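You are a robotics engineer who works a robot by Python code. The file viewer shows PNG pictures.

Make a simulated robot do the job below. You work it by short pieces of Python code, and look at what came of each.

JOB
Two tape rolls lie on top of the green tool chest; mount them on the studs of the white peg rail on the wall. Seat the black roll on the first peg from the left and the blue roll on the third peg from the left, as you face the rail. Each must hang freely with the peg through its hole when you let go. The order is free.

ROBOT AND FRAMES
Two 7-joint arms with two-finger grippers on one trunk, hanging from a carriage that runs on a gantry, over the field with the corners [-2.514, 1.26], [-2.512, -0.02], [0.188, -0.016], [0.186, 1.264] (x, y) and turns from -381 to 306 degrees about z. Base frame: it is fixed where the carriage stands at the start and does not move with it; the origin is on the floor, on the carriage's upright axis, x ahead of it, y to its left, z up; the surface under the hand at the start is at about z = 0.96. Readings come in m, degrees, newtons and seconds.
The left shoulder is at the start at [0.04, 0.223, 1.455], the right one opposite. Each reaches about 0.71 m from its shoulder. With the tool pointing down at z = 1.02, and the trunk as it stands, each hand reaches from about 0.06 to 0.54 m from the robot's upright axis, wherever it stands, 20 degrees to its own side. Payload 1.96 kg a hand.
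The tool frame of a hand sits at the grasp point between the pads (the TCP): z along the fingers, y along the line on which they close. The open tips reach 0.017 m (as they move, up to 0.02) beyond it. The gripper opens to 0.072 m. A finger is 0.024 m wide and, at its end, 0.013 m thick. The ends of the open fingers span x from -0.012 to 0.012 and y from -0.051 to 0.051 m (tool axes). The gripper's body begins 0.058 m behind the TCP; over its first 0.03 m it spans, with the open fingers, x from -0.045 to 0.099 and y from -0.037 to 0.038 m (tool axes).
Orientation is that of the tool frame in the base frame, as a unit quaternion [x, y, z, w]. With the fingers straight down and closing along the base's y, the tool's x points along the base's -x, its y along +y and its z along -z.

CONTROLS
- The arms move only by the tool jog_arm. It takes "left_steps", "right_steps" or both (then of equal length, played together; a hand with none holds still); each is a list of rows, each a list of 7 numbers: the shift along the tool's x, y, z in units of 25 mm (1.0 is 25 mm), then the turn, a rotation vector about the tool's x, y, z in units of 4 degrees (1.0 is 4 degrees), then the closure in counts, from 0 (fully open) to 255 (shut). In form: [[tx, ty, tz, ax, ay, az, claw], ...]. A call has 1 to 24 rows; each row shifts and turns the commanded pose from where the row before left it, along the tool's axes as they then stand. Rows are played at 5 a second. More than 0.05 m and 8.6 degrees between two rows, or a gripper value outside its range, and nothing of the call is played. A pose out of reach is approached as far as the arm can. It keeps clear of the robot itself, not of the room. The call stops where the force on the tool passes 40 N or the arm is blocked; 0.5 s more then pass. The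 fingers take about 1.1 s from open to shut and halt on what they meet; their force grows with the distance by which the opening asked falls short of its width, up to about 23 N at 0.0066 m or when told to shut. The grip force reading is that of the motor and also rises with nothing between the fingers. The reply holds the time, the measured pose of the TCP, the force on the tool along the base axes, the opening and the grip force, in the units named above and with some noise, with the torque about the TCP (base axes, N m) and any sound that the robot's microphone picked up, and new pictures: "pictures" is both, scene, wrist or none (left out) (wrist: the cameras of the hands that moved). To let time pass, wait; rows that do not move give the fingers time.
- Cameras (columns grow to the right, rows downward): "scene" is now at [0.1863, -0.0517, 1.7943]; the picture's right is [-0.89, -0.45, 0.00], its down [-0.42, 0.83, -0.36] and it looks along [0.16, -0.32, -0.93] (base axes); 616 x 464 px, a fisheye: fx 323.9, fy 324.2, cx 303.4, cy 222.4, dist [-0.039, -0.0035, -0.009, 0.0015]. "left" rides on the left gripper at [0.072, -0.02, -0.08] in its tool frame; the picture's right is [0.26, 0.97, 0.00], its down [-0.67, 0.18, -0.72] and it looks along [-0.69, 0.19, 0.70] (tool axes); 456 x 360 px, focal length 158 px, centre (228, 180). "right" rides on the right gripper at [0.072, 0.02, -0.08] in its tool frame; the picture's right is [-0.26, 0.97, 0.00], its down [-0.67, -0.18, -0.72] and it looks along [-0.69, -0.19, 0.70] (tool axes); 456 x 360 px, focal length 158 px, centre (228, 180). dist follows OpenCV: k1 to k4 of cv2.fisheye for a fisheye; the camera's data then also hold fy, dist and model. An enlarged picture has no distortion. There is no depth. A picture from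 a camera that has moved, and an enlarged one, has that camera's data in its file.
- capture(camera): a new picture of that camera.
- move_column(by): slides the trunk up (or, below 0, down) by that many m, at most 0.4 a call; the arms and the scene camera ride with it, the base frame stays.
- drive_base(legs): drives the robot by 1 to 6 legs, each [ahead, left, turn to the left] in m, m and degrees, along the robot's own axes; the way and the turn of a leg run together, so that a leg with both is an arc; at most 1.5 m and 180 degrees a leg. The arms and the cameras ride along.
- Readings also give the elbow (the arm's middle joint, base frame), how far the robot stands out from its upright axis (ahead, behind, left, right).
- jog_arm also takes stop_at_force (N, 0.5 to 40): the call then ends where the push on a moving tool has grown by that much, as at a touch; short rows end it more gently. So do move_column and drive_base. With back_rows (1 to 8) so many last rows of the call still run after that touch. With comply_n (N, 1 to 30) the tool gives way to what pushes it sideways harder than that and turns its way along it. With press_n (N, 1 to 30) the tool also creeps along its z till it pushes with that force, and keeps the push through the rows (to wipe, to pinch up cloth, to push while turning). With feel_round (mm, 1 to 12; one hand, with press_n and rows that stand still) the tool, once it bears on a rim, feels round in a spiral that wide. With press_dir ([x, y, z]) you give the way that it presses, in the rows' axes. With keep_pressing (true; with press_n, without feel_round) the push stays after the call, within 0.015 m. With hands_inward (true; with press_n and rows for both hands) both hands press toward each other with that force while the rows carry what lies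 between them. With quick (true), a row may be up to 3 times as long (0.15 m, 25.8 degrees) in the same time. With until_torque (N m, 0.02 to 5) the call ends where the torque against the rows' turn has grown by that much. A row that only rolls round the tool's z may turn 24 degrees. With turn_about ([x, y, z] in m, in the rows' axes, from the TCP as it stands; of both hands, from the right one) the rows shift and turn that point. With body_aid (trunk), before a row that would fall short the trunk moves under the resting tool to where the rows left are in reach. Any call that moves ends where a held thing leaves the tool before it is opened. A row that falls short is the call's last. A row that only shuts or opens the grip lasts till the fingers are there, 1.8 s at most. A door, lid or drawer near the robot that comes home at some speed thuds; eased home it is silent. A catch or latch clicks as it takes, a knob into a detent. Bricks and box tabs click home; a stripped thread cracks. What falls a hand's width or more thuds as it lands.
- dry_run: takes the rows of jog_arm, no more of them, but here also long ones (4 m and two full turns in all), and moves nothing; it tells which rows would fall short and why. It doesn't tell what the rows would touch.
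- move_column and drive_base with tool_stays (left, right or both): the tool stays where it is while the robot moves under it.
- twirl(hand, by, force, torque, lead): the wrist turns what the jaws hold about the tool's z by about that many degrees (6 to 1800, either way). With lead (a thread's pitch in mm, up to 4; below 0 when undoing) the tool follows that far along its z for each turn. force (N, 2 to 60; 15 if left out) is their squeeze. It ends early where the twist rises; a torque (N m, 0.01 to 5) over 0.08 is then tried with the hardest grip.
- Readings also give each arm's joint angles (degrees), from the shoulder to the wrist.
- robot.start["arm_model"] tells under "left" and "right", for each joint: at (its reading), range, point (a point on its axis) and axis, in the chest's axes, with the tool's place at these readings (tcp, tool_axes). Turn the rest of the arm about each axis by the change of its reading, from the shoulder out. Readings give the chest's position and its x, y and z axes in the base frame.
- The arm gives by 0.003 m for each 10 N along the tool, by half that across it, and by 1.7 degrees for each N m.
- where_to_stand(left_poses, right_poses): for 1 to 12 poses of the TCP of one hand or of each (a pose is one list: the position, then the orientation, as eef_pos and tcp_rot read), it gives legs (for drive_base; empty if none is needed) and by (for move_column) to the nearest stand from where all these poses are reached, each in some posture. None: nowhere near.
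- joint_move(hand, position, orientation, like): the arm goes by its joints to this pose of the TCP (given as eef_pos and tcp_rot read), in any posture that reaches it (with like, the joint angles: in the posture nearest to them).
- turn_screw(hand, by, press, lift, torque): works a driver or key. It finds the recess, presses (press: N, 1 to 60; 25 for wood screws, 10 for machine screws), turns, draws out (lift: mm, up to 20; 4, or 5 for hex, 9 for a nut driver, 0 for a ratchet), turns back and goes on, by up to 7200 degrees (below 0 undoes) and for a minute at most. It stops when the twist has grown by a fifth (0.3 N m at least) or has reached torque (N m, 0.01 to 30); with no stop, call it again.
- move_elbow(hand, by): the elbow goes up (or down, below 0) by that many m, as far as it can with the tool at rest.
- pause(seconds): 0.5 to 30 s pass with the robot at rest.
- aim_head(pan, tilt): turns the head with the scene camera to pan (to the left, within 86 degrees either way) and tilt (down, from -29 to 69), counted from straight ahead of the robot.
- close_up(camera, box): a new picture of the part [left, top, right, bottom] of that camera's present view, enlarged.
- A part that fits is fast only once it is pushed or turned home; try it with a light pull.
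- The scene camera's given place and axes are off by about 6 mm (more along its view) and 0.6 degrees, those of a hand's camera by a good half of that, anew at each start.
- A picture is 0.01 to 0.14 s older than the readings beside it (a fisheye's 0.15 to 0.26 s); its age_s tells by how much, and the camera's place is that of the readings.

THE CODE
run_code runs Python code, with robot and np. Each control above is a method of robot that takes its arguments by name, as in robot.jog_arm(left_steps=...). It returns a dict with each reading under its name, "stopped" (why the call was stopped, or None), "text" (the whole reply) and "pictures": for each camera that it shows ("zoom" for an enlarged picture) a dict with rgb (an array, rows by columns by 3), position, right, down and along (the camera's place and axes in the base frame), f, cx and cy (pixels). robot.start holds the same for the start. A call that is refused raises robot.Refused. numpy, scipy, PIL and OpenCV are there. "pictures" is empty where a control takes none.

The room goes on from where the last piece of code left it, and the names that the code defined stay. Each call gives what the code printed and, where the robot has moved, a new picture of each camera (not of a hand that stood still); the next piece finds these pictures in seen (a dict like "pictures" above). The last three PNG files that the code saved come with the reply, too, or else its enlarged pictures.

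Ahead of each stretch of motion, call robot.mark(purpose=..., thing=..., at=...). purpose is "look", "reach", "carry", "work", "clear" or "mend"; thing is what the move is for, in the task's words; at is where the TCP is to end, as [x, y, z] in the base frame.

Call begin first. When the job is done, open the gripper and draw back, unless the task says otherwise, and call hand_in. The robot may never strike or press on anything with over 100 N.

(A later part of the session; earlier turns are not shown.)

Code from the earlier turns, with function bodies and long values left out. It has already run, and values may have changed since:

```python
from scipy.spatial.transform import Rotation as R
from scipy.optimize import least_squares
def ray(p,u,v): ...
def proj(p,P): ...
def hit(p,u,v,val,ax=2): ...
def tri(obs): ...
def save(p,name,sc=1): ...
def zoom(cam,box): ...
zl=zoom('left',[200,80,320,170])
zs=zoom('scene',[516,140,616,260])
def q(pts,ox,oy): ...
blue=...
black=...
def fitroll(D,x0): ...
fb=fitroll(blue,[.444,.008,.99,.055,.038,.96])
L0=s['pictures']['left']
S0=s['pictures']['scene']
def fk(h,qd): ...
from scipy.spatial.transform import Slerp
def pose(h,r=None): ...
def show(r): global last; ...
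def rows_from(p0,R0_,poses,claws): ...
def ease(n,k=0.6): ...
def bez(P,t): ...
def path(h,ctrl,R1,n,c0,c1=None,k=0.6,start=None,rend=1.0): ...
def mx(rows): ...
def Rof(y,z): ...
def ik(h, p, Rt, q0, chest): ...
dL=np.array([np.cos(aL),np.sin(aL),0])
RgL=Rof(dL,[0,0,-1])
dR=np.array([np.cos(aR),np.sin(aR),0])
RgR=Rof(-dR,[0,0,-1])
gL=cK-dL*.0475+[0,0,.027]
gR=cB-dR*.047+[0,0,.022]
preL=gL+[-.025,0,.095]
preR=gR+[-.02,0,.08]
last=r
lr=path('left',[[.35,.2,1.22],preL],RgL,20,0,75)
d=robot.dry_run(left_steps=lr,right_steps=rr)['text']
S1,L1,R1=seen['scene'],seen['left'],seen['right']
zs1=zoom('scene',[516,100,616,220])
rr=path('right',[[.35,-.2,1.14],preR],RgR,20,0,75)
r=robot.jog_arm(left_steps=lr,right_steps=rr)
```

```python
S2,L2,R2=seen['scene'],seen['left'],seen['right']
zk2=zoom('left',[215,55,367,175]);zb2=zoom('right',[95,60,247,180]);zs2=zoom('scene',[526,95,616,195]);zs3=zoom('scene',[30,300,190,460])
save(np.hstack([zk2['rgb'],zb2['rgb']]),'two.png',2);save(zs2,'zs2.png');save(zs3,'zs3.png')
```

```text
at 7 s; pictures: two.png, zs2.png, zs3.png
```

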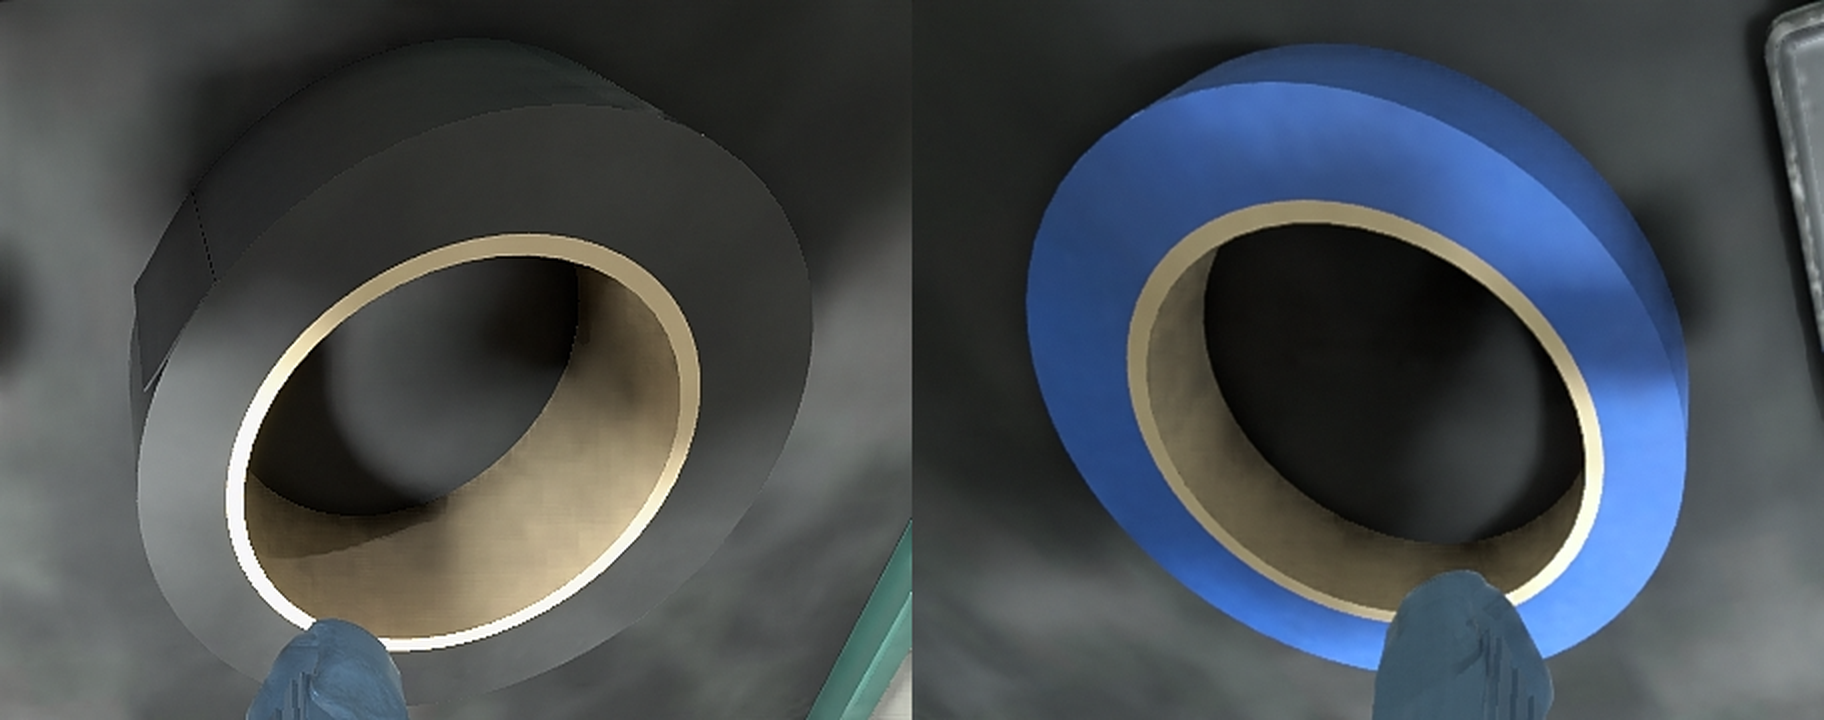

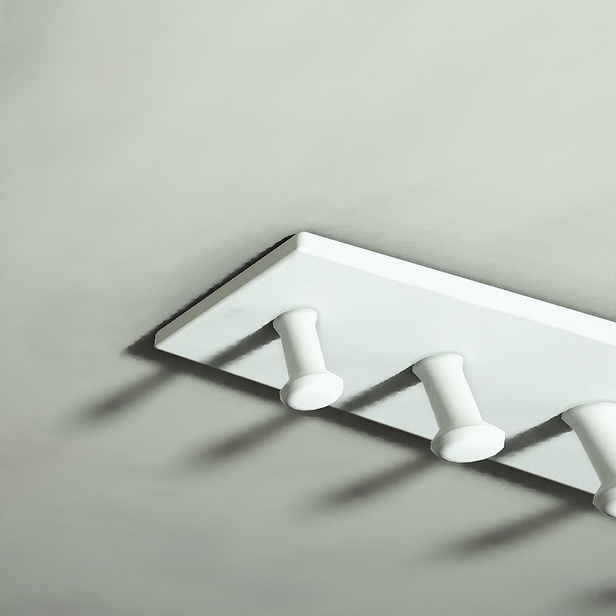

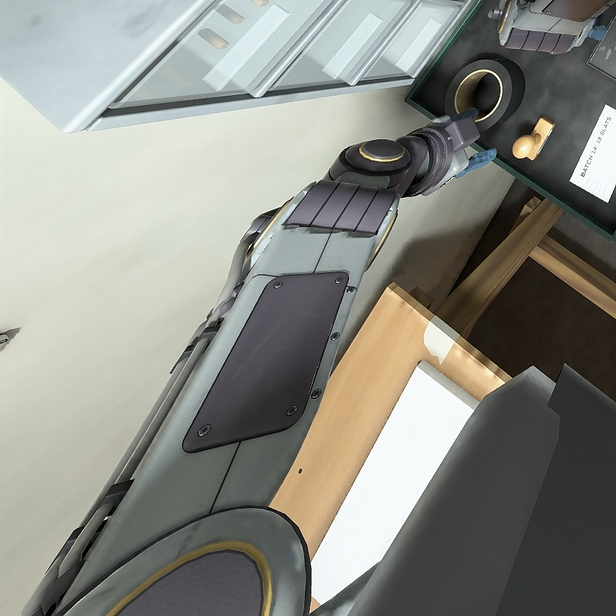

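```python
def q2(pts,ox=0,sc=2): return [((u-ox+0.5)/sc-0.5,(v+0.5)/sc-0.5) for u,v in pts]
k2=dict(out=[(zk2,q2([(575,104),(812,315),(138,490),(300,200),(690,560),(200,652),(760,178)]))],
 inn=[(zk2,q2([(525,255),(680,392),(245,505),(415,637),(350,315),(590,570)]))],
 ob=[(zk2,q2([(470,38),(300,94),(129,370)]))],ib=[(zk2,q2([(578,300),(360,516),(510,444)]))])
b2=dict(out=[(zb2,q2([(1270,82),(1027,300),(1687,460),(1540,200),(1150,550),(1620,622),(1340,665)],912))],
 inn=[(zb2,q2([(1310,222),(1147,365),(1585,460),(1480,288),(1250,553)],912))],
 ob=[(zb2,q2([(1330,43),(1560,137)],912))],ib=[(zb2,q2([(1204,310),(1440,543),(1280,473)],912))])
a=fitroll({k:[black[k][0]]+k2[k] for k in k2},fk);b=fitroll({k:blue[k]+b2[k] for k in b2},fb)
def fitfix(D,x0,ri=0.038):
    def res(x):
        cx,cy,zt,ro,zb=x;r=[]
        for k,z,rad in(('out',zt,ro),('inn',zt,ri),('ob',zb,ro),('ib',zb,ri)):
            for p,pts in D[k]:
                for u,v in pts:
                    P=hit(p,u,v,z);r.append(np.hypot(P[0]-cx,P[1]-cy)-rad)
        return np.array(r)
    o=least_squares(res,x0);print(o.x,np.round(o.fun*1000,1));return o.x
fitfix(k2,[.5,.2,1.01,.056,.96]);fitfix(b2,[.45,.01,.985,.056,.96])
print(tri([(zs,287,358),(zs2,312,393)]),tri([(zs,419,408),(zs2,469,444)]))
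print(tri([(zs,402,328),(zs2,438,367)]))
print('stamp',tri([(zl,384,139),(L2,175,139),(zs3,523,147)]))
print('lid',[hit(R2,u,v,.967) for u,v in[(238,65),(255,158)]])
print('lip',[hit(L2,u,v,.98) for u,v in[(10,97),(230,35),(448,5)]])
```

```text
Traceback (most recent call last):
  File "code12", line 9, in <module>
    a=fitroll({k:[black[k][0]]+k2[k] for k in k2},fk);b=fitroll({k:blue[k]+b2[k] for k in b2},fb)
  File "code4", line 21, in fitroll
    o=least_squares(res,x0);print(o.x,np.round(o.fun*1000,1));return o.x
TypeError: float() argument must be a string or a real number, not 'function'
at 7 s; pictures: none, as the robot has not moved
```

```python
a=fitroll({k:[black[k][0]]+k2[k] for k in k2},[.5,.2,1.01,.056,.038,.96]);b=fitroll({k:blue[k]+b2[k] for k in b2},fb)
def fitfix(D,x0,ri=0.038):
    def res(x):
        cx,cy,zt,ro,zb=x;r=[]
        for k,z,rad in(('out',zt,ro),('inn',zt,ri),('ob',zb,ro),('ib',zb,ri)):
            for p,pts in D[k]:
                for u,v in pts:
                    P=hit(p,u,v,z);r.append(np.hypot(P[0]-cx,P[1]-cy)-rad)
        return np.array(r)
    o=least_squares(res,x0);print(o.x,np.round(o.fun*1000,1));return o.x
fitfix(k2,[.5,.2,1.01,.056,.96]);fitfix(b2,[.45,.01,.985,.056,.96])
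print(tri([(zs,287,358),(zs2,312,393)]),tri([(zs,419,408),(zs2,469,444)]))
print(tri([(zs,402,328),(zs2,438,367)]))
print('stamp',tri([(zl,384,139),(L2,175,139),(zs3,523,147)]))
print('lid',[hit(R2,u,v,.967) for u,v in[(238,65),(255,158)]])
print('lip',[hit(L2,u,v,.98) for u,v in[(10,97),(230,35),(448,5)]])
```

```text
[0.4983 0.1983 1.0109 0.0557 0.0367 0.9647] [-0.8  1.8  2.6  0.7 -0.5 -1.2  0.2  0.1 -3.9  1.7 -0.8 -1.3  1.2  2.3
  0.4 -0.3 -1.   0.2 -0.8  0.2 -0.1 -0.4  1.5 -0.5 -0.7  0.2  1.5  0.7
 -0.9 -0.2 -1.8]
[0.4473 0.009  0.9899 0.0554 0.038  0.9646] [-4.3 -0.3  3.5 -0.8  2.   2.2  4.2  1.  -2.6  1.2  0.4  4.1  1.1  0.6
  1.6 -4.3 -1.3 -4.5 -4.6 -0.7  2.9 -1.2  0.1  3.5 -3.5  0.4  3.9  0.7
 -0.1  2.4 -3.9 -4.7 -4.   0.6 -3.1  4.1  3.3  3.3  3.7  1.2  0.6 -5.1
 -3.7]
[0.4994 0.1945 1.0043 0.0573 0.956 ] [ 0.2  0.5 -0.2  0.1 -2.2  1.8  0.5 -0.1  0.2 -0.7 -0.5 -0.3  1.1  0.2
 -0.6 -0.2  0.4  0.2 -0.5]
[0.4468 0.0065 0.9871 0.0559 0.961 ] [ 0.6  0.3  0.2 -1.6 -1.5  1.3  0.1  0.5  0.2 -0.4 -0.7 -0.2  0.5 -0.
  0.4 -0.  -0. ]
(array([-0.1402, -0.4203,  1.4214]), [0.03361288531282892, 0.03361288531282898]) (array([-0.243 , -0.4504,  1.3971]), [0.03190951487760416, 0.031909514877604184])
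(array([-0.2256, -0.4988,  1.4024]), [0.0325659796722695, 0.03256597967226945])
stamp (array([0.3786, 0.2211, 1.0216]), [0.0024649682388626173, 0.0028181824735348296, 0.0052705246323111144])
lid [array([ 0.3642, -0.032 ,  0.967 ]), array([0.3649, 0.0769, 0.967 ])]
lip [array([0.2065, 0.2749, 0.98  ]), array([0.4472, 0.2837, 0.98  ]), array([0.615 , 0.2723, 0.98  ])]
at 7 s; pictures: none, as the robot has not moved
```

```python
print(tri([(zs,287,358),(zs2,469,444)]))
cK=np.array([.499,.196,.96]);cB=np.array([.447,.0075,.96])
gL=cK-dL*.047+[0,0,.028];gR=cB-dR*.0465+[0,0,.0245]
robot.mark(purpose='reach',thing='black roll and blue roll',at=gL.tolist())
lr=path('left',[gL+[0,0,.075],gL+[0,0,.05],gL],RgL,10,75,100);rr=path('right',[gR+[0,0,.06],gR+[0,0,.04],gR],RgR,10,75,135)
for i,row in enumerate(rr): row[6]=135 if i>=2 else (100,120)[i]
for row in lr: row[6]=100
d=robot.dry_run(left_steps=lr,right_steps=rr)['text'];print(d)
if d.startswith('every'):
    r=robot.jog_arm(left_steps=lr,right_steps=rr);show(r)
    a=zoom('left',[130,20,400,233]);b=zoom('right',[56,20,326,233]);save(np.hstack([a['rgb'],b['rgb']]),'two.png',1.5)
```

```text
(array([-0.2378, -0.4829,  1.3679]), [0.00016285639379717826, 0.00016285639379728898])
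every row is in reach
stopped None
clock 9.6
left_eef_pos [0.4562, 0.2151, 0.9875]
left_tcp_rot [0.845, 0.534, 0.001, 0.0]
left_ft_force [-0.8, -0.9, -0.5]
left_ft_torque [0.03, -0.02, -0.01]
left_gripper_width 0.0441
left_gripper_force 0.0
left_joint angles [109.0, 2.0, 5.5, 79.1, 7.0, -29.7, -118.9]
left_elbow [0.2957, 0.23, 1.3809]
right_eef_pos [0.4012, 0.0086, 0.9854]
right_tcp_rot [-0.706, 0.708, 0.003, -0.001]
right_ft_force [-0.5, 0.2, 0.2]
right_ft_torque [-0.01, 0.01, 0.03]
right_gripper_width 0.0341
right_gripper_force 0.1
right_joint angles [102.8, -18.6, 34.0, 70.8, 33.4, -28.8, -81.4]
right_elbow [0.2806, -0.1232, 1.3551]
left joints allow a turn about the tool's z of [90.0, -340.0]
right joints allow a turn about the tool's z of [290.0, -100.0]
trunk travel left (down, up) [-0.648, 0.192]
robot x, y, heading [0.004, 0.0001, 0.1]
stands out [0.5, 0.094, 0.314, 0.287]
chest position [0.0004, 0.0001, 1.3241]
chest axes [[1.0, 0.0, 0.0], [0.0, 1.0, 0.0], [0.0, 0.0, 1.0]]
head pan, tilt [-63.1, 68.8]
at 10 s; pictures: scene, right, left, two.png
```

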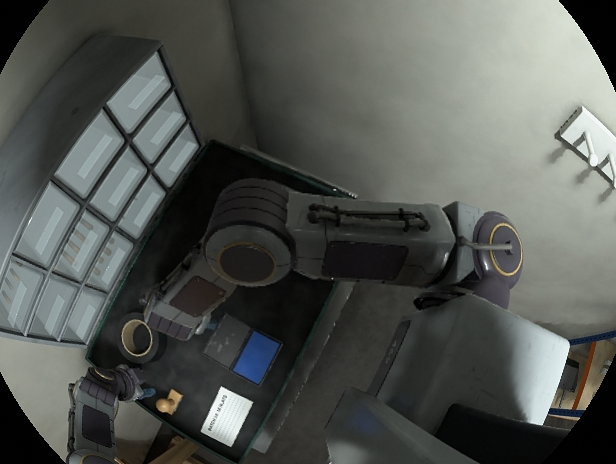

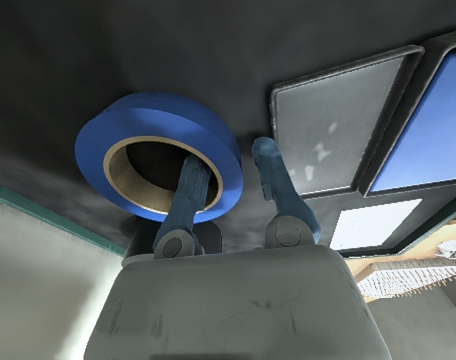

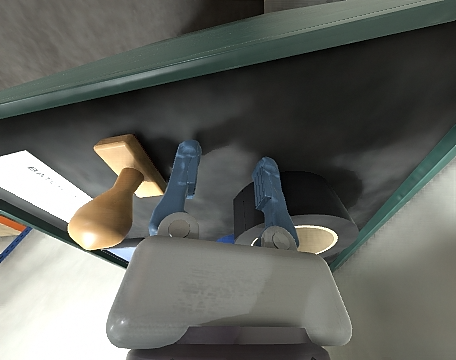

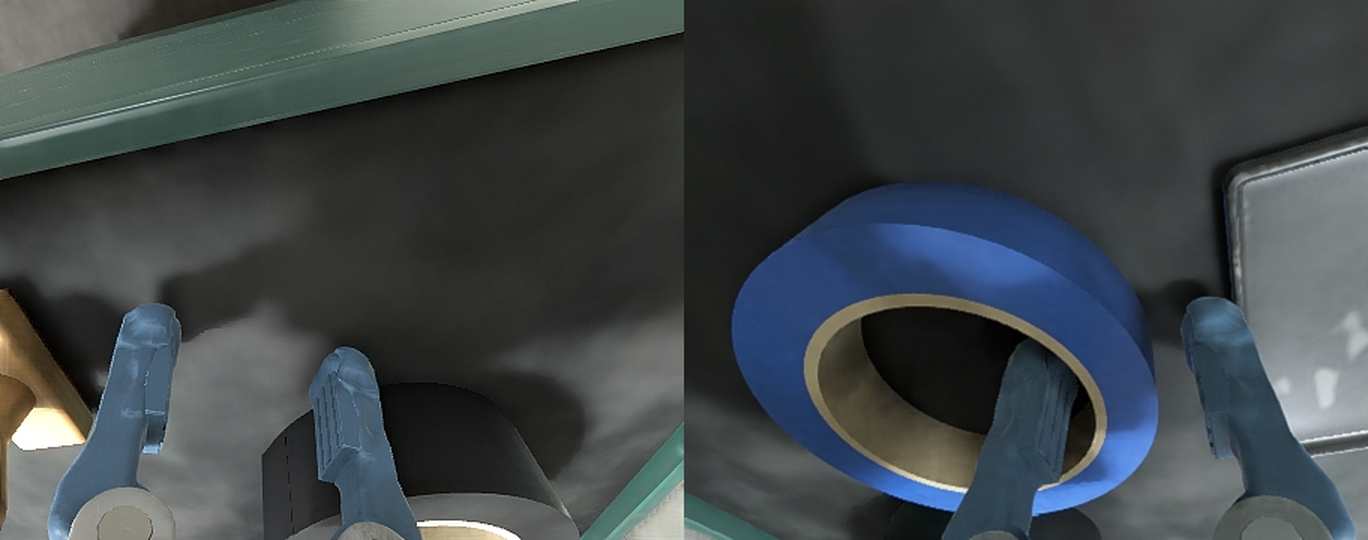

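```python
print(r['text'])
S3,L3,R3=seen['scene'],seen['left'],seen['right']
zk3=zoom('left',[222,155,374,275]);zs4=zoom('scene',[95,295,195,395]);zb3=zoom('right',[60,80,270,260])
save(zk3,'zk3.png',2);save(zs4,'zs4.png',1.5);save(zb3,'zb3.png',2)
```

```text
clock: 9.6
left_eef_pos: [0.4562, 0.2151, 0.9875]
left_tcp_rot: [0.845, 0.534, 0.001, 0.0]
left_ft_force: [-0.8, -0.9, -0.5]
left_ft_torque: [0.03, -0.02, -0.01]
left_gripper_width: 0.0441
left_gripper_force: 0.0
left_joint angles: [109.0, 2.0, 5.5, 79.1, 7.0, -29.7, -118.9]
left_elbow: [0.2957, 0.23, 1.3809]
right_eef_pos: [0.4012, 0.0086, 0.9854]
right_tcp_rot: [-0.706, 0.708, 0.003, -0.001]
right_ft_force: [-0.5, 0.2, 0.2]
right_ft_torque: [-0.01, 0.01, 0.03]
right_gripper_width: 0.0341
right_gripper_force: 0.1
right_joint angles: [102.8, -18.6, 34.0, 70.8, 33.4, -28.8, -81.4]
right_elbow: [0.2806, -0.1232, 1.3551]
left joints allow a turn about the tool's z of: [90.0, -340.0]
right joints allow a turn about the tool's z of: [290.0, -100.0]
trunk travel left (down, up): [-0.648, 0.192]
robot x, y, heading: [0.004, 0.0001, 0.1]
stands out: [0.5, 0.094, 0.314, 0.287]
chest position: [0.0004, 0.0001, 1.3241]
chest axes: [[1.0, 0.0, 0.0], [0.0, 1.0, 0.0], [0.0, 0.0, 1.0]]
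head pan, tilt: [-63.1, 68.8]
at 10 s; pictures: zk3.png, zs4.png, zb3.png
```

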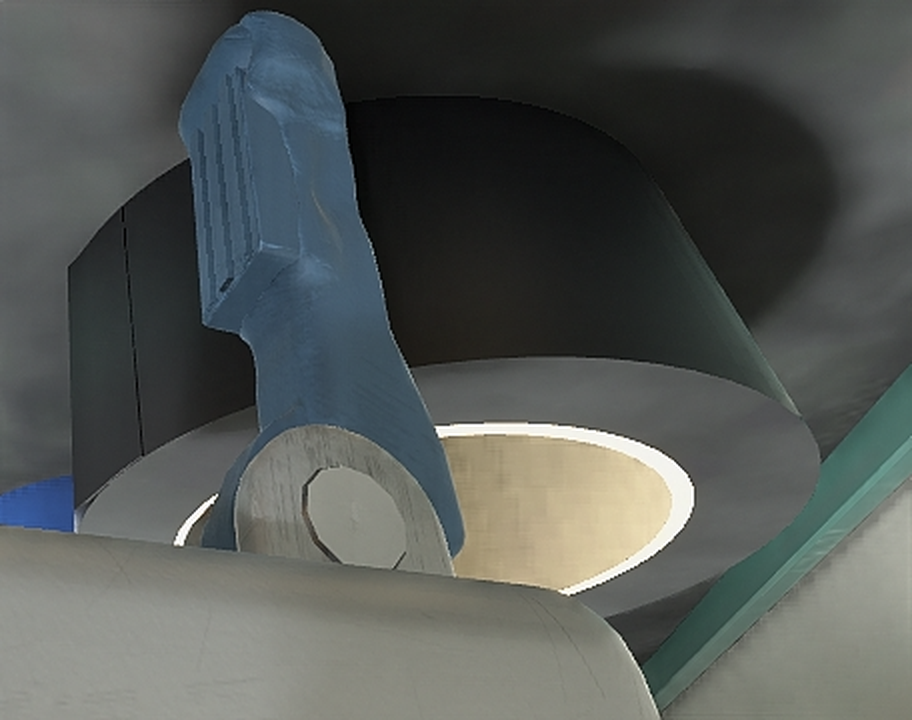

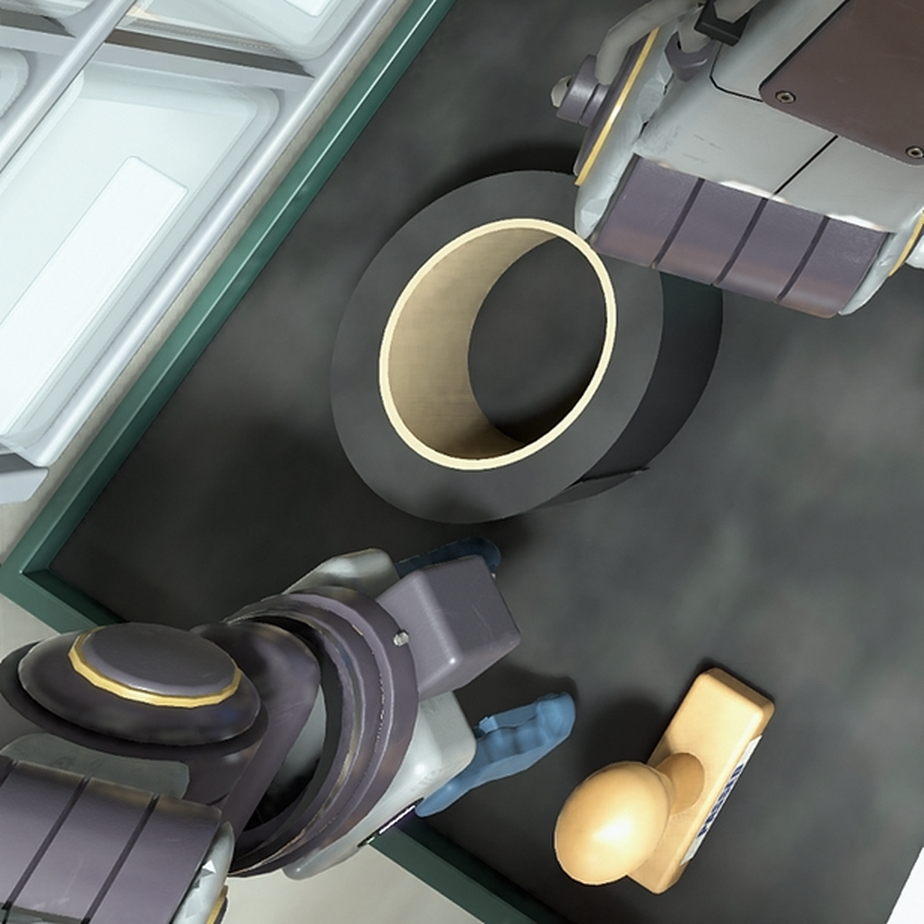

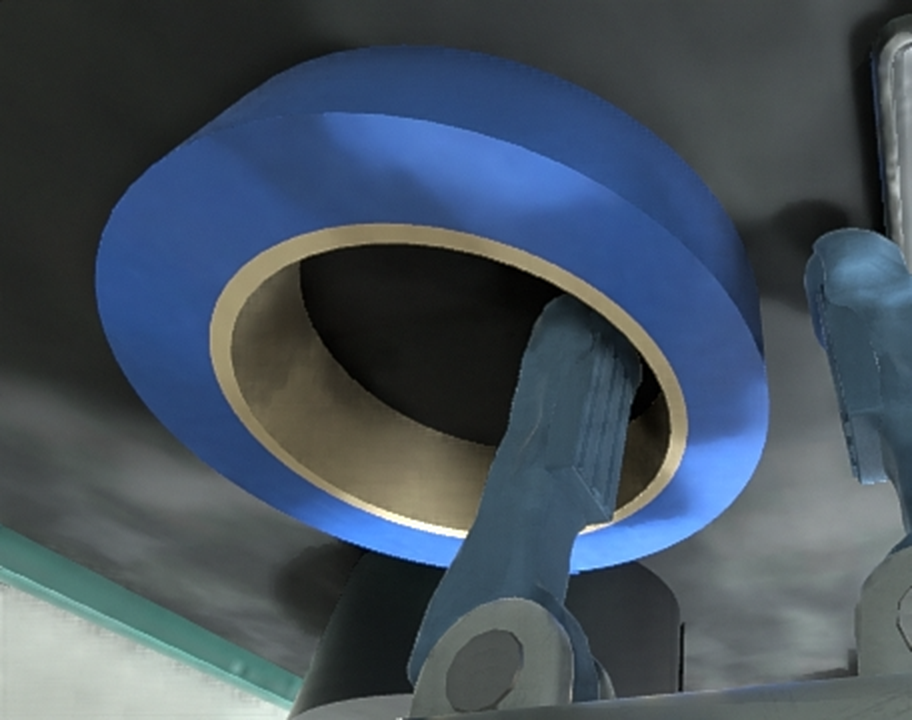

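```python
k3=dict(out=[(zk3,q2([(560,357),(820,470),(180,437),(720,377),(740,563)]))],inn=[(zk3,q2([(510,436),(672,498),(620,565)]))],ob=[(zk3,q2([(440,96),(160,177),(580,118)]))],ib=[])
k4=dict(out=[(zs4,q2([(540,170),(331,380),(460,523),(662,330),(400,232),(600,461)],0,1.5))],inn=[(zs4,q2([(525,227),(388,370),(470,461),(607,318)],0,1.5))],ob=[(zs4,q2([(722,320),(690,418)],0,1.5))],ib=[(zs4,q2([(468,360),(510,265)],0,1.5))])
def fitxy(D,zt,zb,ro=.056,ri=.038,x0=(.5,.13)):
    def res(x):
        return np.array([np.hypot(*(hit(p,u,v,z)[:2]-x))-rad for k,z,rad in(('out',zt,ro),('inn',zt,ri),('ob',zb,ro),('ib',zb,ri)) for p,pts in D[k] for u,v in pts])
    o=least_squares(res,x0);print('xy',o.x,np.round(o.fun*1000,1));return o.x
fitfix(k3,[.5,.13,1.008,.056,.96]);fitxy(k3,1.008,.96);fitxy(k4,1.008,.96)
print('old from scene',hit(zs3,477,96,1.008),'new',hit(zs4,497/1.5,344/1.5,1.008))
b3=dict(out=[(zb3,q2([(330,113),(96,275),(768,400),(600,183),(250,492),(640,563)]))],inn=[(zb3,q2([(400,243),(232,345),(670,425),(400,510)]))],ob=[(zb3,q2([(410,46),(640,123)]))],ib=[(zb3,q2([(302,290),(430,425)]))])
fitfix(b3,[.447,.007,.985,.056,.96])
zc=zoom('scene',[0,290,110,380]);save(zc,'zc.png',1.5)
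zw=zoom('scene',[55,355,165,464]);save(zw,'zw.png',1.5)
```

```text
[0.5042 0.12   1.0048 0.058  0.9566] [ 0.  -0.3  0.1 -0.   0.  -0.1  0.1  0.  -0.1 -0.1  0.4]
xy [0.5015 0.1267] [ 1.   0.3 -0.   1.1 -0.5 -0.  -0.3 -1.6 -1.1 -2.2  0.3]
xy [0.5056 0.1316] [ 2.7  2.6  1.8  1.5  2.1  2.1  0.8  0.9  0.6 -0.3  1.6  2.2  0.5  1.1]
old from scene [0.4995 0.2063 1.008 ] new [0.5059 0.1327 1.008 ]
[0.4477 0.008  0.987  0.0568 0.9615] [-0.2  0.2 -0.6 -0.4 -0.5  2.1  0.4  0.8 -0.1 -1.6 -0.2 -0.4  0.7 -0.5]
at 10 s; pictures: zc.png, zw.png
```

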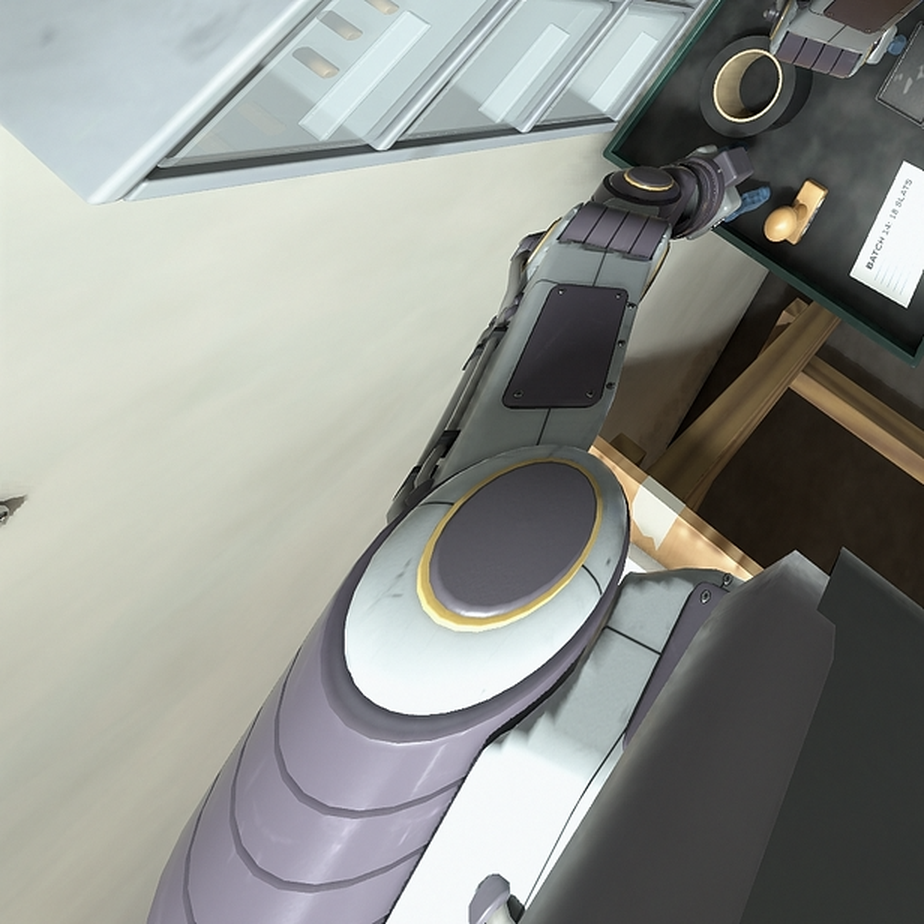

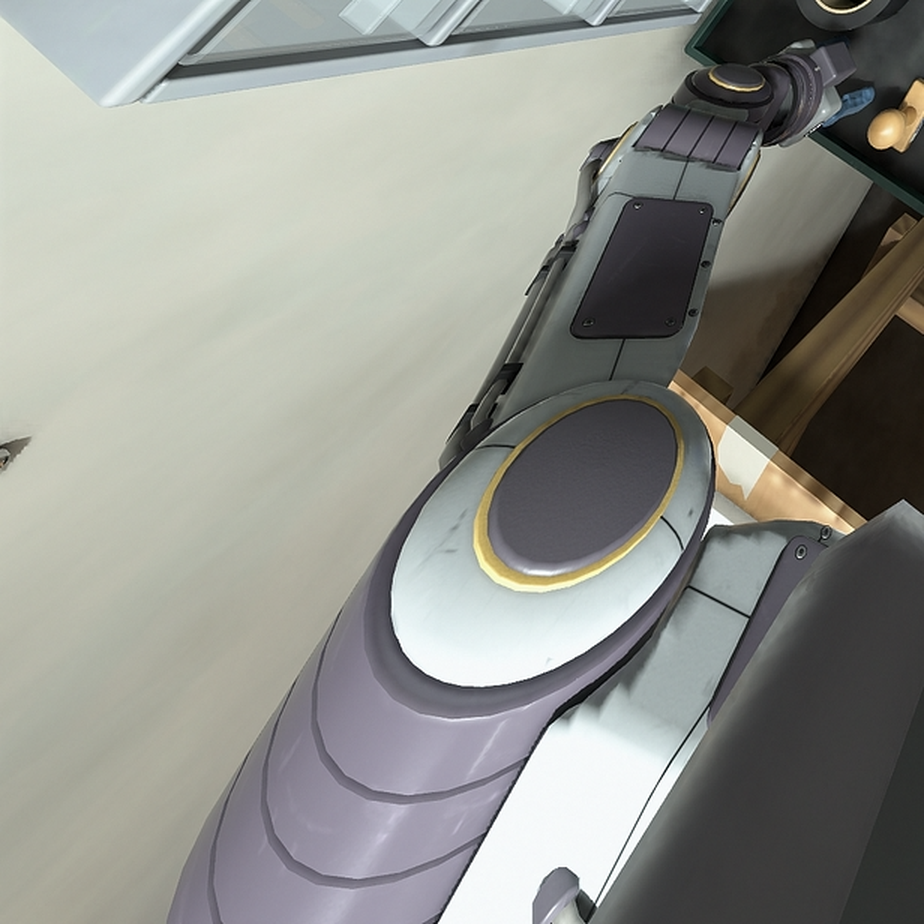

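```python
ch=np.array(last['chest position'])
for h in('left','right'): print(h,fk(h,last[h+'_joint angles'])[2][3:]+ch)
print('J6 disc',hit(zs4,0,665/1.5,1.16),hit(zs4,260/1.5,710/1.5,1.16))
print('right hub',[hit(zs4,553/1.5,92/1.5,z) for z in(1.22,1.24,1.26)])
print('left hub',[hit(zw,585/1.5,160/1.5,y,1) for y in(.21,.22,.23)])
print('cab corner',[hit(zc,615/1.5,130/1.5,z) for z in(1.205,1.22)],hit(zc,100/1.5,204/1.5,1.442))
print('tcp check in scene',proj(zs4,[pose('left')[0]-dL*.03-[0,0,.015]])*1.5)
```

```text
left [[0.2958 0.2292 1.3827]
 [0.4218 0.2128 1.2208]
 [0.4562 0.2152 1.1606]
 [0.4563 0.2155 1.1056]]
right [[ 0.2815 -0.1248  1.3552]
 [ 0.3695  0.0023  1.2193]
 [ 0.4023  0.0073  1.1583]
 [ 0.4019  0.0074  1.1033]]
J6 disc [0.4968 0.2088 1.16  ] [0.4299 0.186  1.16  ]
right hub [array([0.4284, 0.0198, 1.22  ]), array([0.4175, 0.0165, 1.24  ]), array([0.4066, 0.0133, 1.26  ])]
left hub [array([0.4501, 0.21  , 1.2707]), array([0.4602, 0.22  , 1.2557]), array([0.4703, 0.23  , 1.2406])]
cab corner [array([0.487 , 0.1554, 1.205 ]), array([0.4772, 0.1486, 1.22  ])] [0.4914 0.1585 1.442 ]
tcp check in scene [[551.3176 709.4847]]
at 10 s; pictures: none, as the robot has not moved
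```

```python
robot.mark(purpose='reach',thing='blue roll',at=pose('right')[0].tolist())
r=robot.jog_arm(right_steps=[[0,0,0,0,0,0,255]]);last=r
print({k:r[k] for k in r if k.startswith('right_') or k=='stopped'})
from scipy.interpolate import PchipInterpolator
def spath(h,ts,Ps,Rs,n,k=0.4):
    p0,Ra=pose(h);sp=PchipInterpolator([0]+ts,np.array([p0]+list(Ps)));sl=Slerp([0]+ts,R.concatenate([Ra]+list(Rs)))
    return [(sp(t),sl(min(t,1))) for t in ease(n,k)]
cK=np.array([.5035,.123,.96]);aL=np.radians(-20);dL=np.array([np.cos(aL),np.sin(aL),0])
def lean(a): a=np.radians(a);return Rof(dL,dL*np.sin(a)+np.array([0,0,-np.cos(a)]))
gL=cK-dL*.0475+[0,0,.030]
PL=spath('left',[.27,.5,.73,1],[[.453,.211,1.036],[.449,.176,1.054],gL-dL*.005+[0,.002,.046],gL],[lean(8),lean(15),lean(14),lean(6)],14)
def fingerpts(w):
    return np.array([[x,sg*(w/2+t),z] for x in(-.012,0,.012) for sg in(-1,1) for t in(0,.014) for z in(.019,0,-.02,-.035)])
def ringdist(P,c,zt):
    rr_=np.hypot(*(P[:,:2]-c[:2]).T);dr=np.maximum(.038-rr_,rr_-.057);dz=P[:,2]-zt
    return np.where((dr>0)&(dz>0),np.hypot(dr,dz),np.maximum(dr,dz)).min()
for p,Rr in PL:
    P=Rr.apply(fingerpts(.046))+p;w=p+Rr.apply([0,0,-.173])
    dc=np.linalg.norm([max(0,.48-w[0]),max(0,w[1]-.035-.155),max(0,1.205-w[2])])-.035
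    print(p,round(ringdist(P,cK,1.009),4),round(P[:,2].min(),3),round(dc,3))
```

```text
{'stopped': None, 'right_eef_pos': [0.4002, 0.0074, 0.9857], 'right_tcp_rot': [-0.706, 0.708, 0.003, -0.001], 'right_ft_force': [-0.1, 0.2, -0.3], 'right_mean force': [0.41, 0.09, -0.13], 'right_ft_torque': [0.02, -0.03, 0.02], 'right_gripper_width': 0.018, 'right_gripper_force': 23.1, 'right_joint angles': [102.9, -18.5, 34.1, 71.2, 33.3, -28.5, -81.3], 'right_elbow': [0.2806, -0.1232, 1.3551]}
[0.4558 0.215  0.9986] 0.0111 0.979 0.016
[0.4551 0.2144 1.0109] 0.0109 0.99 0.014
[0.4543 0.2133 1.0231] 0.0102 1.001 0.016
[0.4533 0.2115 1.0338] 0.0141 1.01 0.021
[0.4518 0.2058 1.0427] 0.0216 1.018 0.027
[0.45   0.1913 1.0505] 0.0279 1.024 0.031
[0.449 0.176 1.054] 0.0326 1.026 0.038
[0.4502 0.1612 1.0505] 0.0289 1.023 0.036
[0.4526 0.1478 1.0426] 0.0196 1.015 0.032
[0.4545 0.1425 1.0338] 0.0137 1.007 0.028
[0.456  0.1409 1.0236] 0.0104 0.998 0.022
[0.4572 0.1399 1.012 ] 0.011 0.987 0.019
[0.4581 0.1394 1.0004] 0.0098 0.977 0.019
[0.4589 0.1392 0.99  ] 0.0093 0.967 0.022
at 11 s; pictures: scene, right
```

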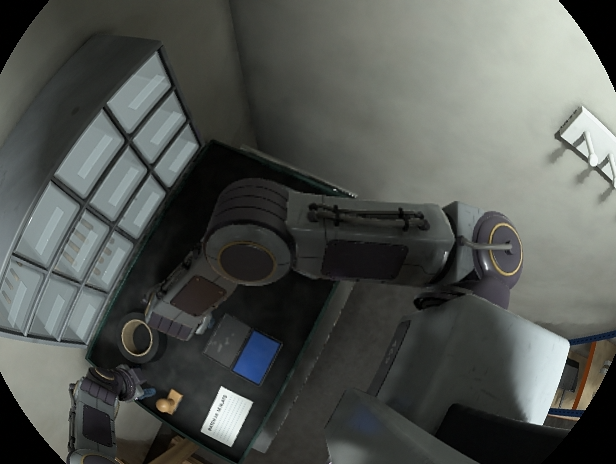

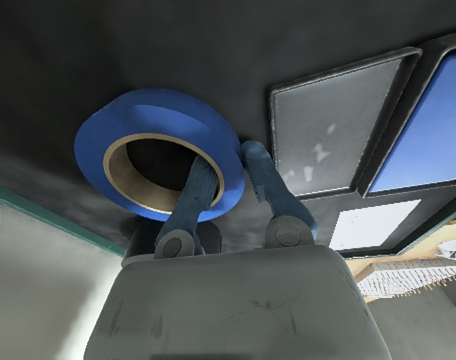

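```python
robot.mark(purpose='reach',thing='black roll',at=gL.tolist())
lr=rows_from(*pose('left'),PL,[100]*14)
pR=pose('right')[0]
rr=path('right',[pR+[0,0,.07],[.365,-.075,1.08]],None,9,255)+[[0,0,0,0,0,0,255]]*5
d=robot.dry_run(left_steps=lr,right_steps=rr)['text'];print(d)
if d.startswith('every'):
    r=robot.jog_arm(left_steps=lr,right_steps=rr);show(r)
```

```text
every row is in reach
stopped None
clock 13.9
left_eef_pos [0.4593, 0.1412, 0.9902]
left_tcp_rot [0.817, 0.575, 0.029, 0.041]
left_ft_force [-0.1, -1.5, -0.1]
left_ft_torque [-0.03, -0.01, 0.02]
left_gripper_width 0.0441
left_gripper_force 0.0
left_joint angles [109.7, -3.8, 13.2, 81.5, 10.6, -22.5, -106.9]
left_elbow [0.2923, 0.1974, 1.386]
right_eef_pos [0.364, -0.0736, 1.0791]
right_tcp_rot [-0.707, 0.708, 0.004, -0.001]
right_ft_force [-0.4, -0.1, -1.4]
right_ft_torque [0.0, 0.04, 0.0]
right_gripper_width 0.018
right_gripper_force 23.1
right_joint angles [125.9, 0.3, 38.6, 104.7, 33.5, -24.4, -80.1]
right_elbow [0.2632, -0.2083, 1.4601]
left joints allow a turn about the tool's z of [90.0, -330.0]
right joints allow a turn about the tool's z of [270.0, -100.0]
trunk travel left (down, up) [-0.648, 0.192]
robot x, y, heading [0.004, 0.0001, 0.1]
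stands out [0.499, 0.094, 0.277, 0.285]
chest position [0.0003, 0.0, 1.3246]
chest axes [[1.0, 0.0, -0.0001], [0.0, 1.0, 0.0], [0.0001, 0.0, 1.0]]
head pan, tilt [-63.1, 68.8]
at 14 s; pictures: scene, right, left
```

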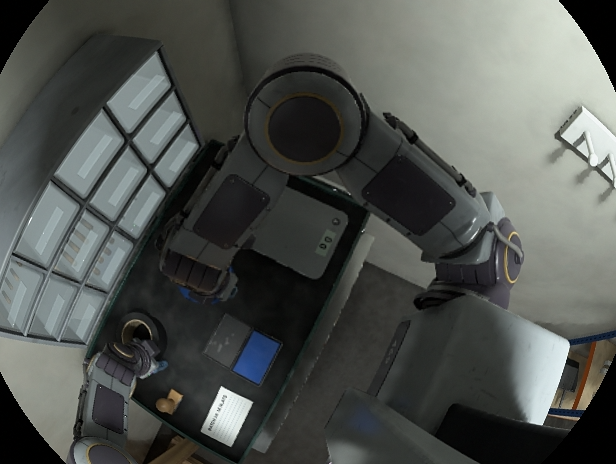

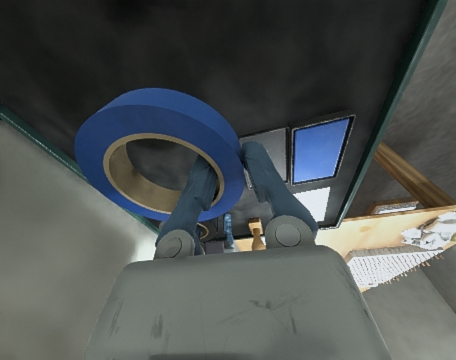

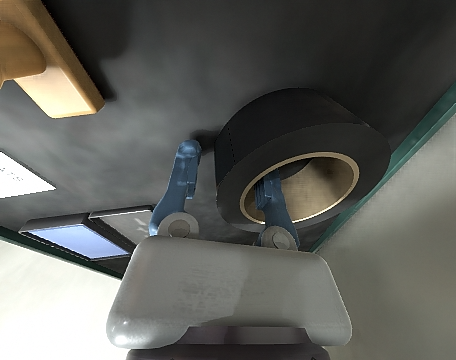

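```python
r=robot.jog_arm(left_steps=[[0,0,0,0,0,0,255]]);last=r
print({k:r[k] for k in r if k.startswith('left_') or k=='stopped'})
if r['stopped'] is None and .014<r['left_gripper_width']<.026:
    end=[.385,.135,1.085]
    robot.mark(purpose='carry',thing='black roll',at=end)
    p=pose('left')[0]
    PL=spath('left',[.35,1],[p+[-.012,0,.04],end],[lean(14),lean(22)],8)
    for p,Rr in PL:
        w=p+Rr.apply([0,0,-.173]);print(round(np.linalg.norm([max(0,.48-w[0]),max(0,1.205-w[2])])-.035,3),end=' ')
    lr=rows_from(*pose('left'),PL,[255]*8)
    d=robot.dry_run(left_steps=lr)['text'];print(d)
    if d.startswith('every'):
        r=robot.jog_arm(left_steps=lr);show(r)
```

```text
{'stopped': None, 'left_eef_pos': [0.4591, 0.1412, 0.9898], 'left_tcp_rot': [0.817, 0.575, 0.029, 0.041], 'left_ft_force': [0.2, 0.4, -1.0], 'left_mean force': [0.22, 0.11, -0.2], 'left_ft_torque': [0.0, -0.05, 0.06], 'left_gripper_width': 0.0183, 'left_gripper_force': 23.1, 'left_joint angles': [109.7, -3.8, 13.2, 81.5, 10.7, -22.3, -106.9], 'left_elbow': [0.2925, 0.1984, 1.3877]}
0.021 0.025 0.038 0.051 0.069 0.088 0.106 0.121 every row is in reach
stopped None
clock 17.1
left_eef_pos [0.3848, 0.1343, 1.085]
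left_tcp_rot [0.804, 0.563, 0.11, 0.157]
left_ft_force [-0.7, -0.3, -1.5]
left_ft_torque [0.03, 0.12, 0.02]
left_gripper_width 0.0183
left_gripper_force 23.0
left_joint angles [136.6, 3.2, 18.5, 123.4, 10.7, 6.9, -102.1]
left_elbow [0.2373, 0.2299, 1.4964]
right_eef_pos [0.3639, -0.0736, 1.0791]
right_tcp_rot [-0.707, 0.708, 0.004, -0.001]
right_ft_force [0.0, -0.8, -1.4]
right_ft_torque [-0.02, 0.02, -0.01]
right_gripper_width 0.018
right_gripper_force 22.8
right_joint angles [126.0, 0.3, 38.6, 104.7, 33.5, -24.5, -80.1]
right_elbow [0.2632, -0.2083, 1.4601]
left joints allow a turn about the tool's z of [70.0, -290.0]
trunk travel left (down, up) [-0.648, 0.192]
robot x, y, heading [0.004, 0.0001, 0.1]
stands out [0.415, 0.094, 0.287, 0.285]
chest position [-0.0002, 0.0004, 1.3236]
chest axes [[1.0, 0.0, -0.0002], [0.0, 1.0, 0.0], [0.0002, 0.0, 1.0]]
head pan, tilt [-63.1, 68.8]
at 17 s; pictures: scene, left
```

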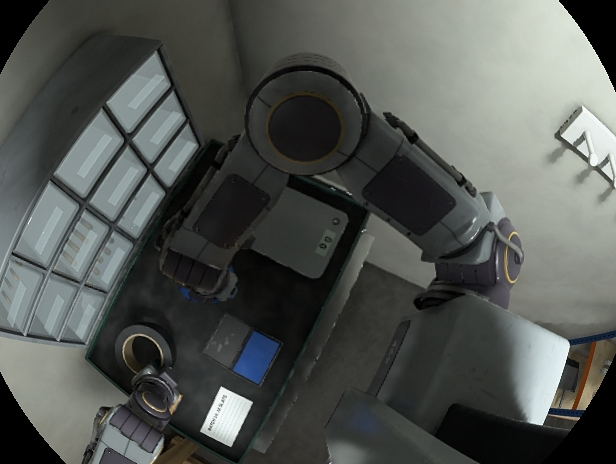

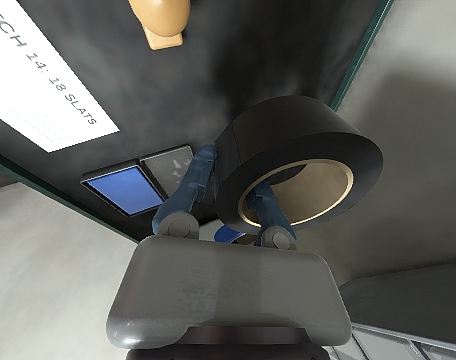

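```python
hk=zoom('left',[200,85,400,243]);hb=zoom('right',[60,75,260,233]);hkp=pose('left');hbp=pose('right')
save(np.hstack([hk['rgb'],hb['rgb']]),'two.png',2)
for (bu,bv),(tu,tv) in [((296,319),(312,393)),((438,367),(469,444))]:
    print(hit(zs2,bu,bv,-0.558,1),hit(zs2,tu,tv,-0.483,1))
RL_=Rof([0,0,1],[1,0,0]);RR_=Rof([0,0,-1],[1,0,0])
lr=path('left',[[.47,.11,1.13],[.52,.084,1.32]],RL_,14,255)+path('left',[[.64,.084,1.29]],RL_,5,255,start=(np.array([.52,.084,1.32]),RL_))
rr=path('right',[[.47,-.085,1.13],[.52,-.084,1.32]],RR_,14,255)+path('right',[[.64,-.084,1.29]],RR_,5,255,start=(np.array([.52,-.084,1.32]),RR_))
print(mx(lr),mx(rr),robot.dry_run(left_steps=lr,right_steps=rr)['text'])
```

```text
[-0.155  -0.558   1.3586] [-0.1552 -0.483   1.3671]
[-0.2401 -0.558   1.3569] [-0.2377 -0.483   1.3679]
(np.float64(0.03186336027477321), np.float64(6.51002253127741)) (np.float64(0.03186336027477321), np.float64(8.355232735003694)) every row is in reach
at 17 s; pictures: scene, two.png
```

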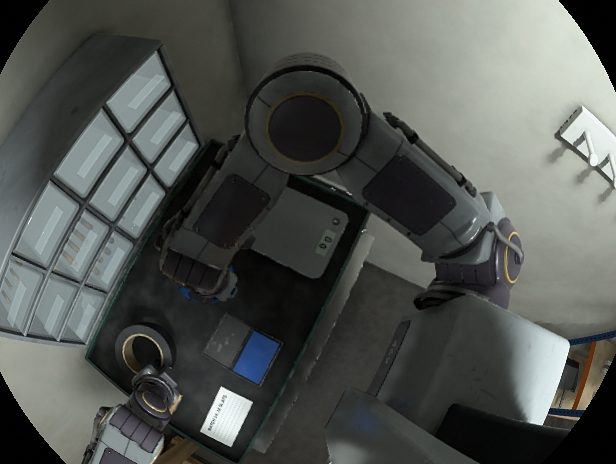

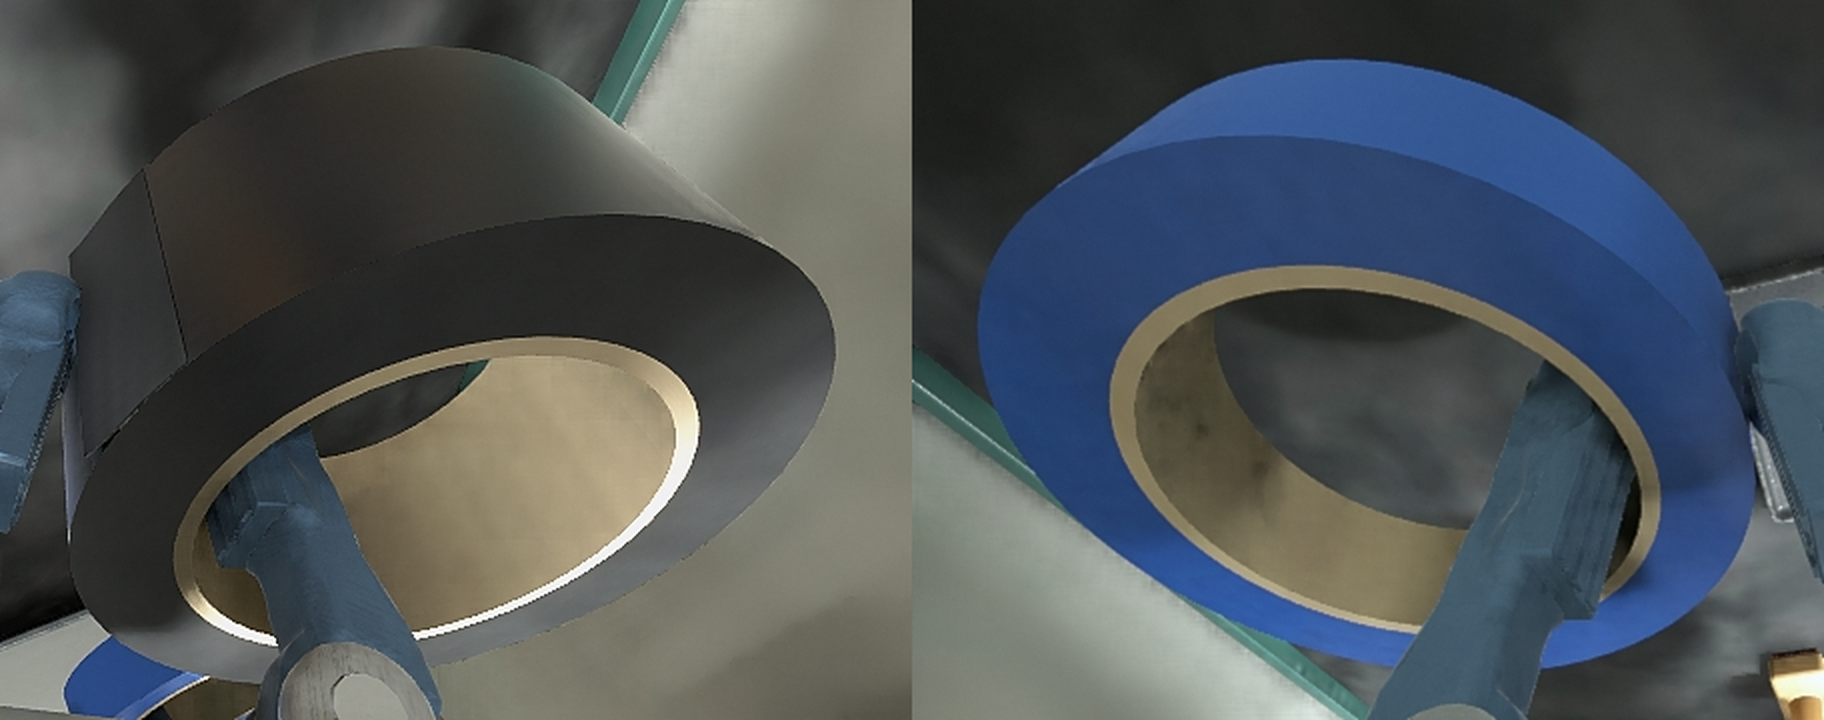

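```python
def totool(p,ps):
    P,Rr=ps;o=dict(p);o['position']=Rr.inv().apply(np.array(p['position'])-P)
    for k in('right','down','along'):o[k]=Rr.inv().apply(np.array(p[k]))
    return o
def fit3d(p,D,c0,w0,ri=.038):
    def res(x):
        c=x[:3];n=np.array([x[3],x[4],1]);n/=np.linalg.norm(n);ro,w=x[5:7];out=[]
        for k,dz,rad in(('out',0,ro),('inn',0,ri),('ob',w,ro),('ib',w,ri)):
            for u,v in D[k]:
                o,d=ray(p,u,v);cc=c+n*dz;P=o+d*((cc-o)@n)/(d@n);out.append(np.linalg.norm(P-cc)-rad)
        return np.array(out)
    o=least_squares(res,[*c0,0,0,.057,w0]);print(o.x,np.round(o.fun*1000,1));return o.x
hK=fit3d(totool(hk,hkp),dict(out=q2([(610,214),(835,345),(70,548),(330,279),(700,545),(170,657),(500,645)]),inn=q2([(545,355),(676,430),(191,560),(350,395),(560,572),(260,633)]),ob=q2([(425,46),(250,88),(530,71)]),ib=q2([(340,456),(460,397)])),[0,.047,-.02],.048)
hB=fit3d(totool(hb,hbp),dict(out=q2([(1260,135),(978,325),(1753,470),(1550,216),(1120,560),(1350,660),(1650,638)],912),inn=q2([(1325,288),(1134,405),(1642,500),(1520,342),(1260,574),(1400,619)],912),ob=q2([(1335,59),(1580,131),(1690,234)],912),ib=q2([(1216,340),(1320,482),(1440,526)],912)),[0,-.047,0],.024)
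robot.mark(purpose='carry',thing='black roll and blue roll',at=[-.105,-.27,1.085])
r=robot.drive_base(legs=[[-.276,-.106,-90]]);print(r['stopped'],r['robot x, y, heading']);last=r
if r['stopped'] is None:
    robot.mark(purpose='look',thing='white peg rail',at=r['left_eef_pos'])
    r=robot.aim_head(pan=0,tilt=42);show(r)
```

```text
[-0.0067  0.0515 -0.0085  0.0102 -0.0942  0.0572  0.0472] [ 0.2  0.3 -0.  -0.2  0.2 -1.2  0.4 -0.2  0.2 -0.3 -0.3 -1.1  1.2  0.3
  0.8 -0.7  0.3  0. ]
[ 0.003  -0.0451 -0.003   0.0067 -0.001   0.0566  0.0254] [-0.2 -0.2 -0.3 -0.6  0.6  0.3  0.7  0.3  0.4  0.4  0.3 -0.2 -1.2 -0.1
 -0.  -0.2 -0.  -0.  -0. ]
stopped in leg 1: the robot was blocked (the scanner: something stands in the base's way); the commanded pose is now the measured one [-0.1869, 0.032, -61.4]
at 25 s; pictures: scene, right, left
```

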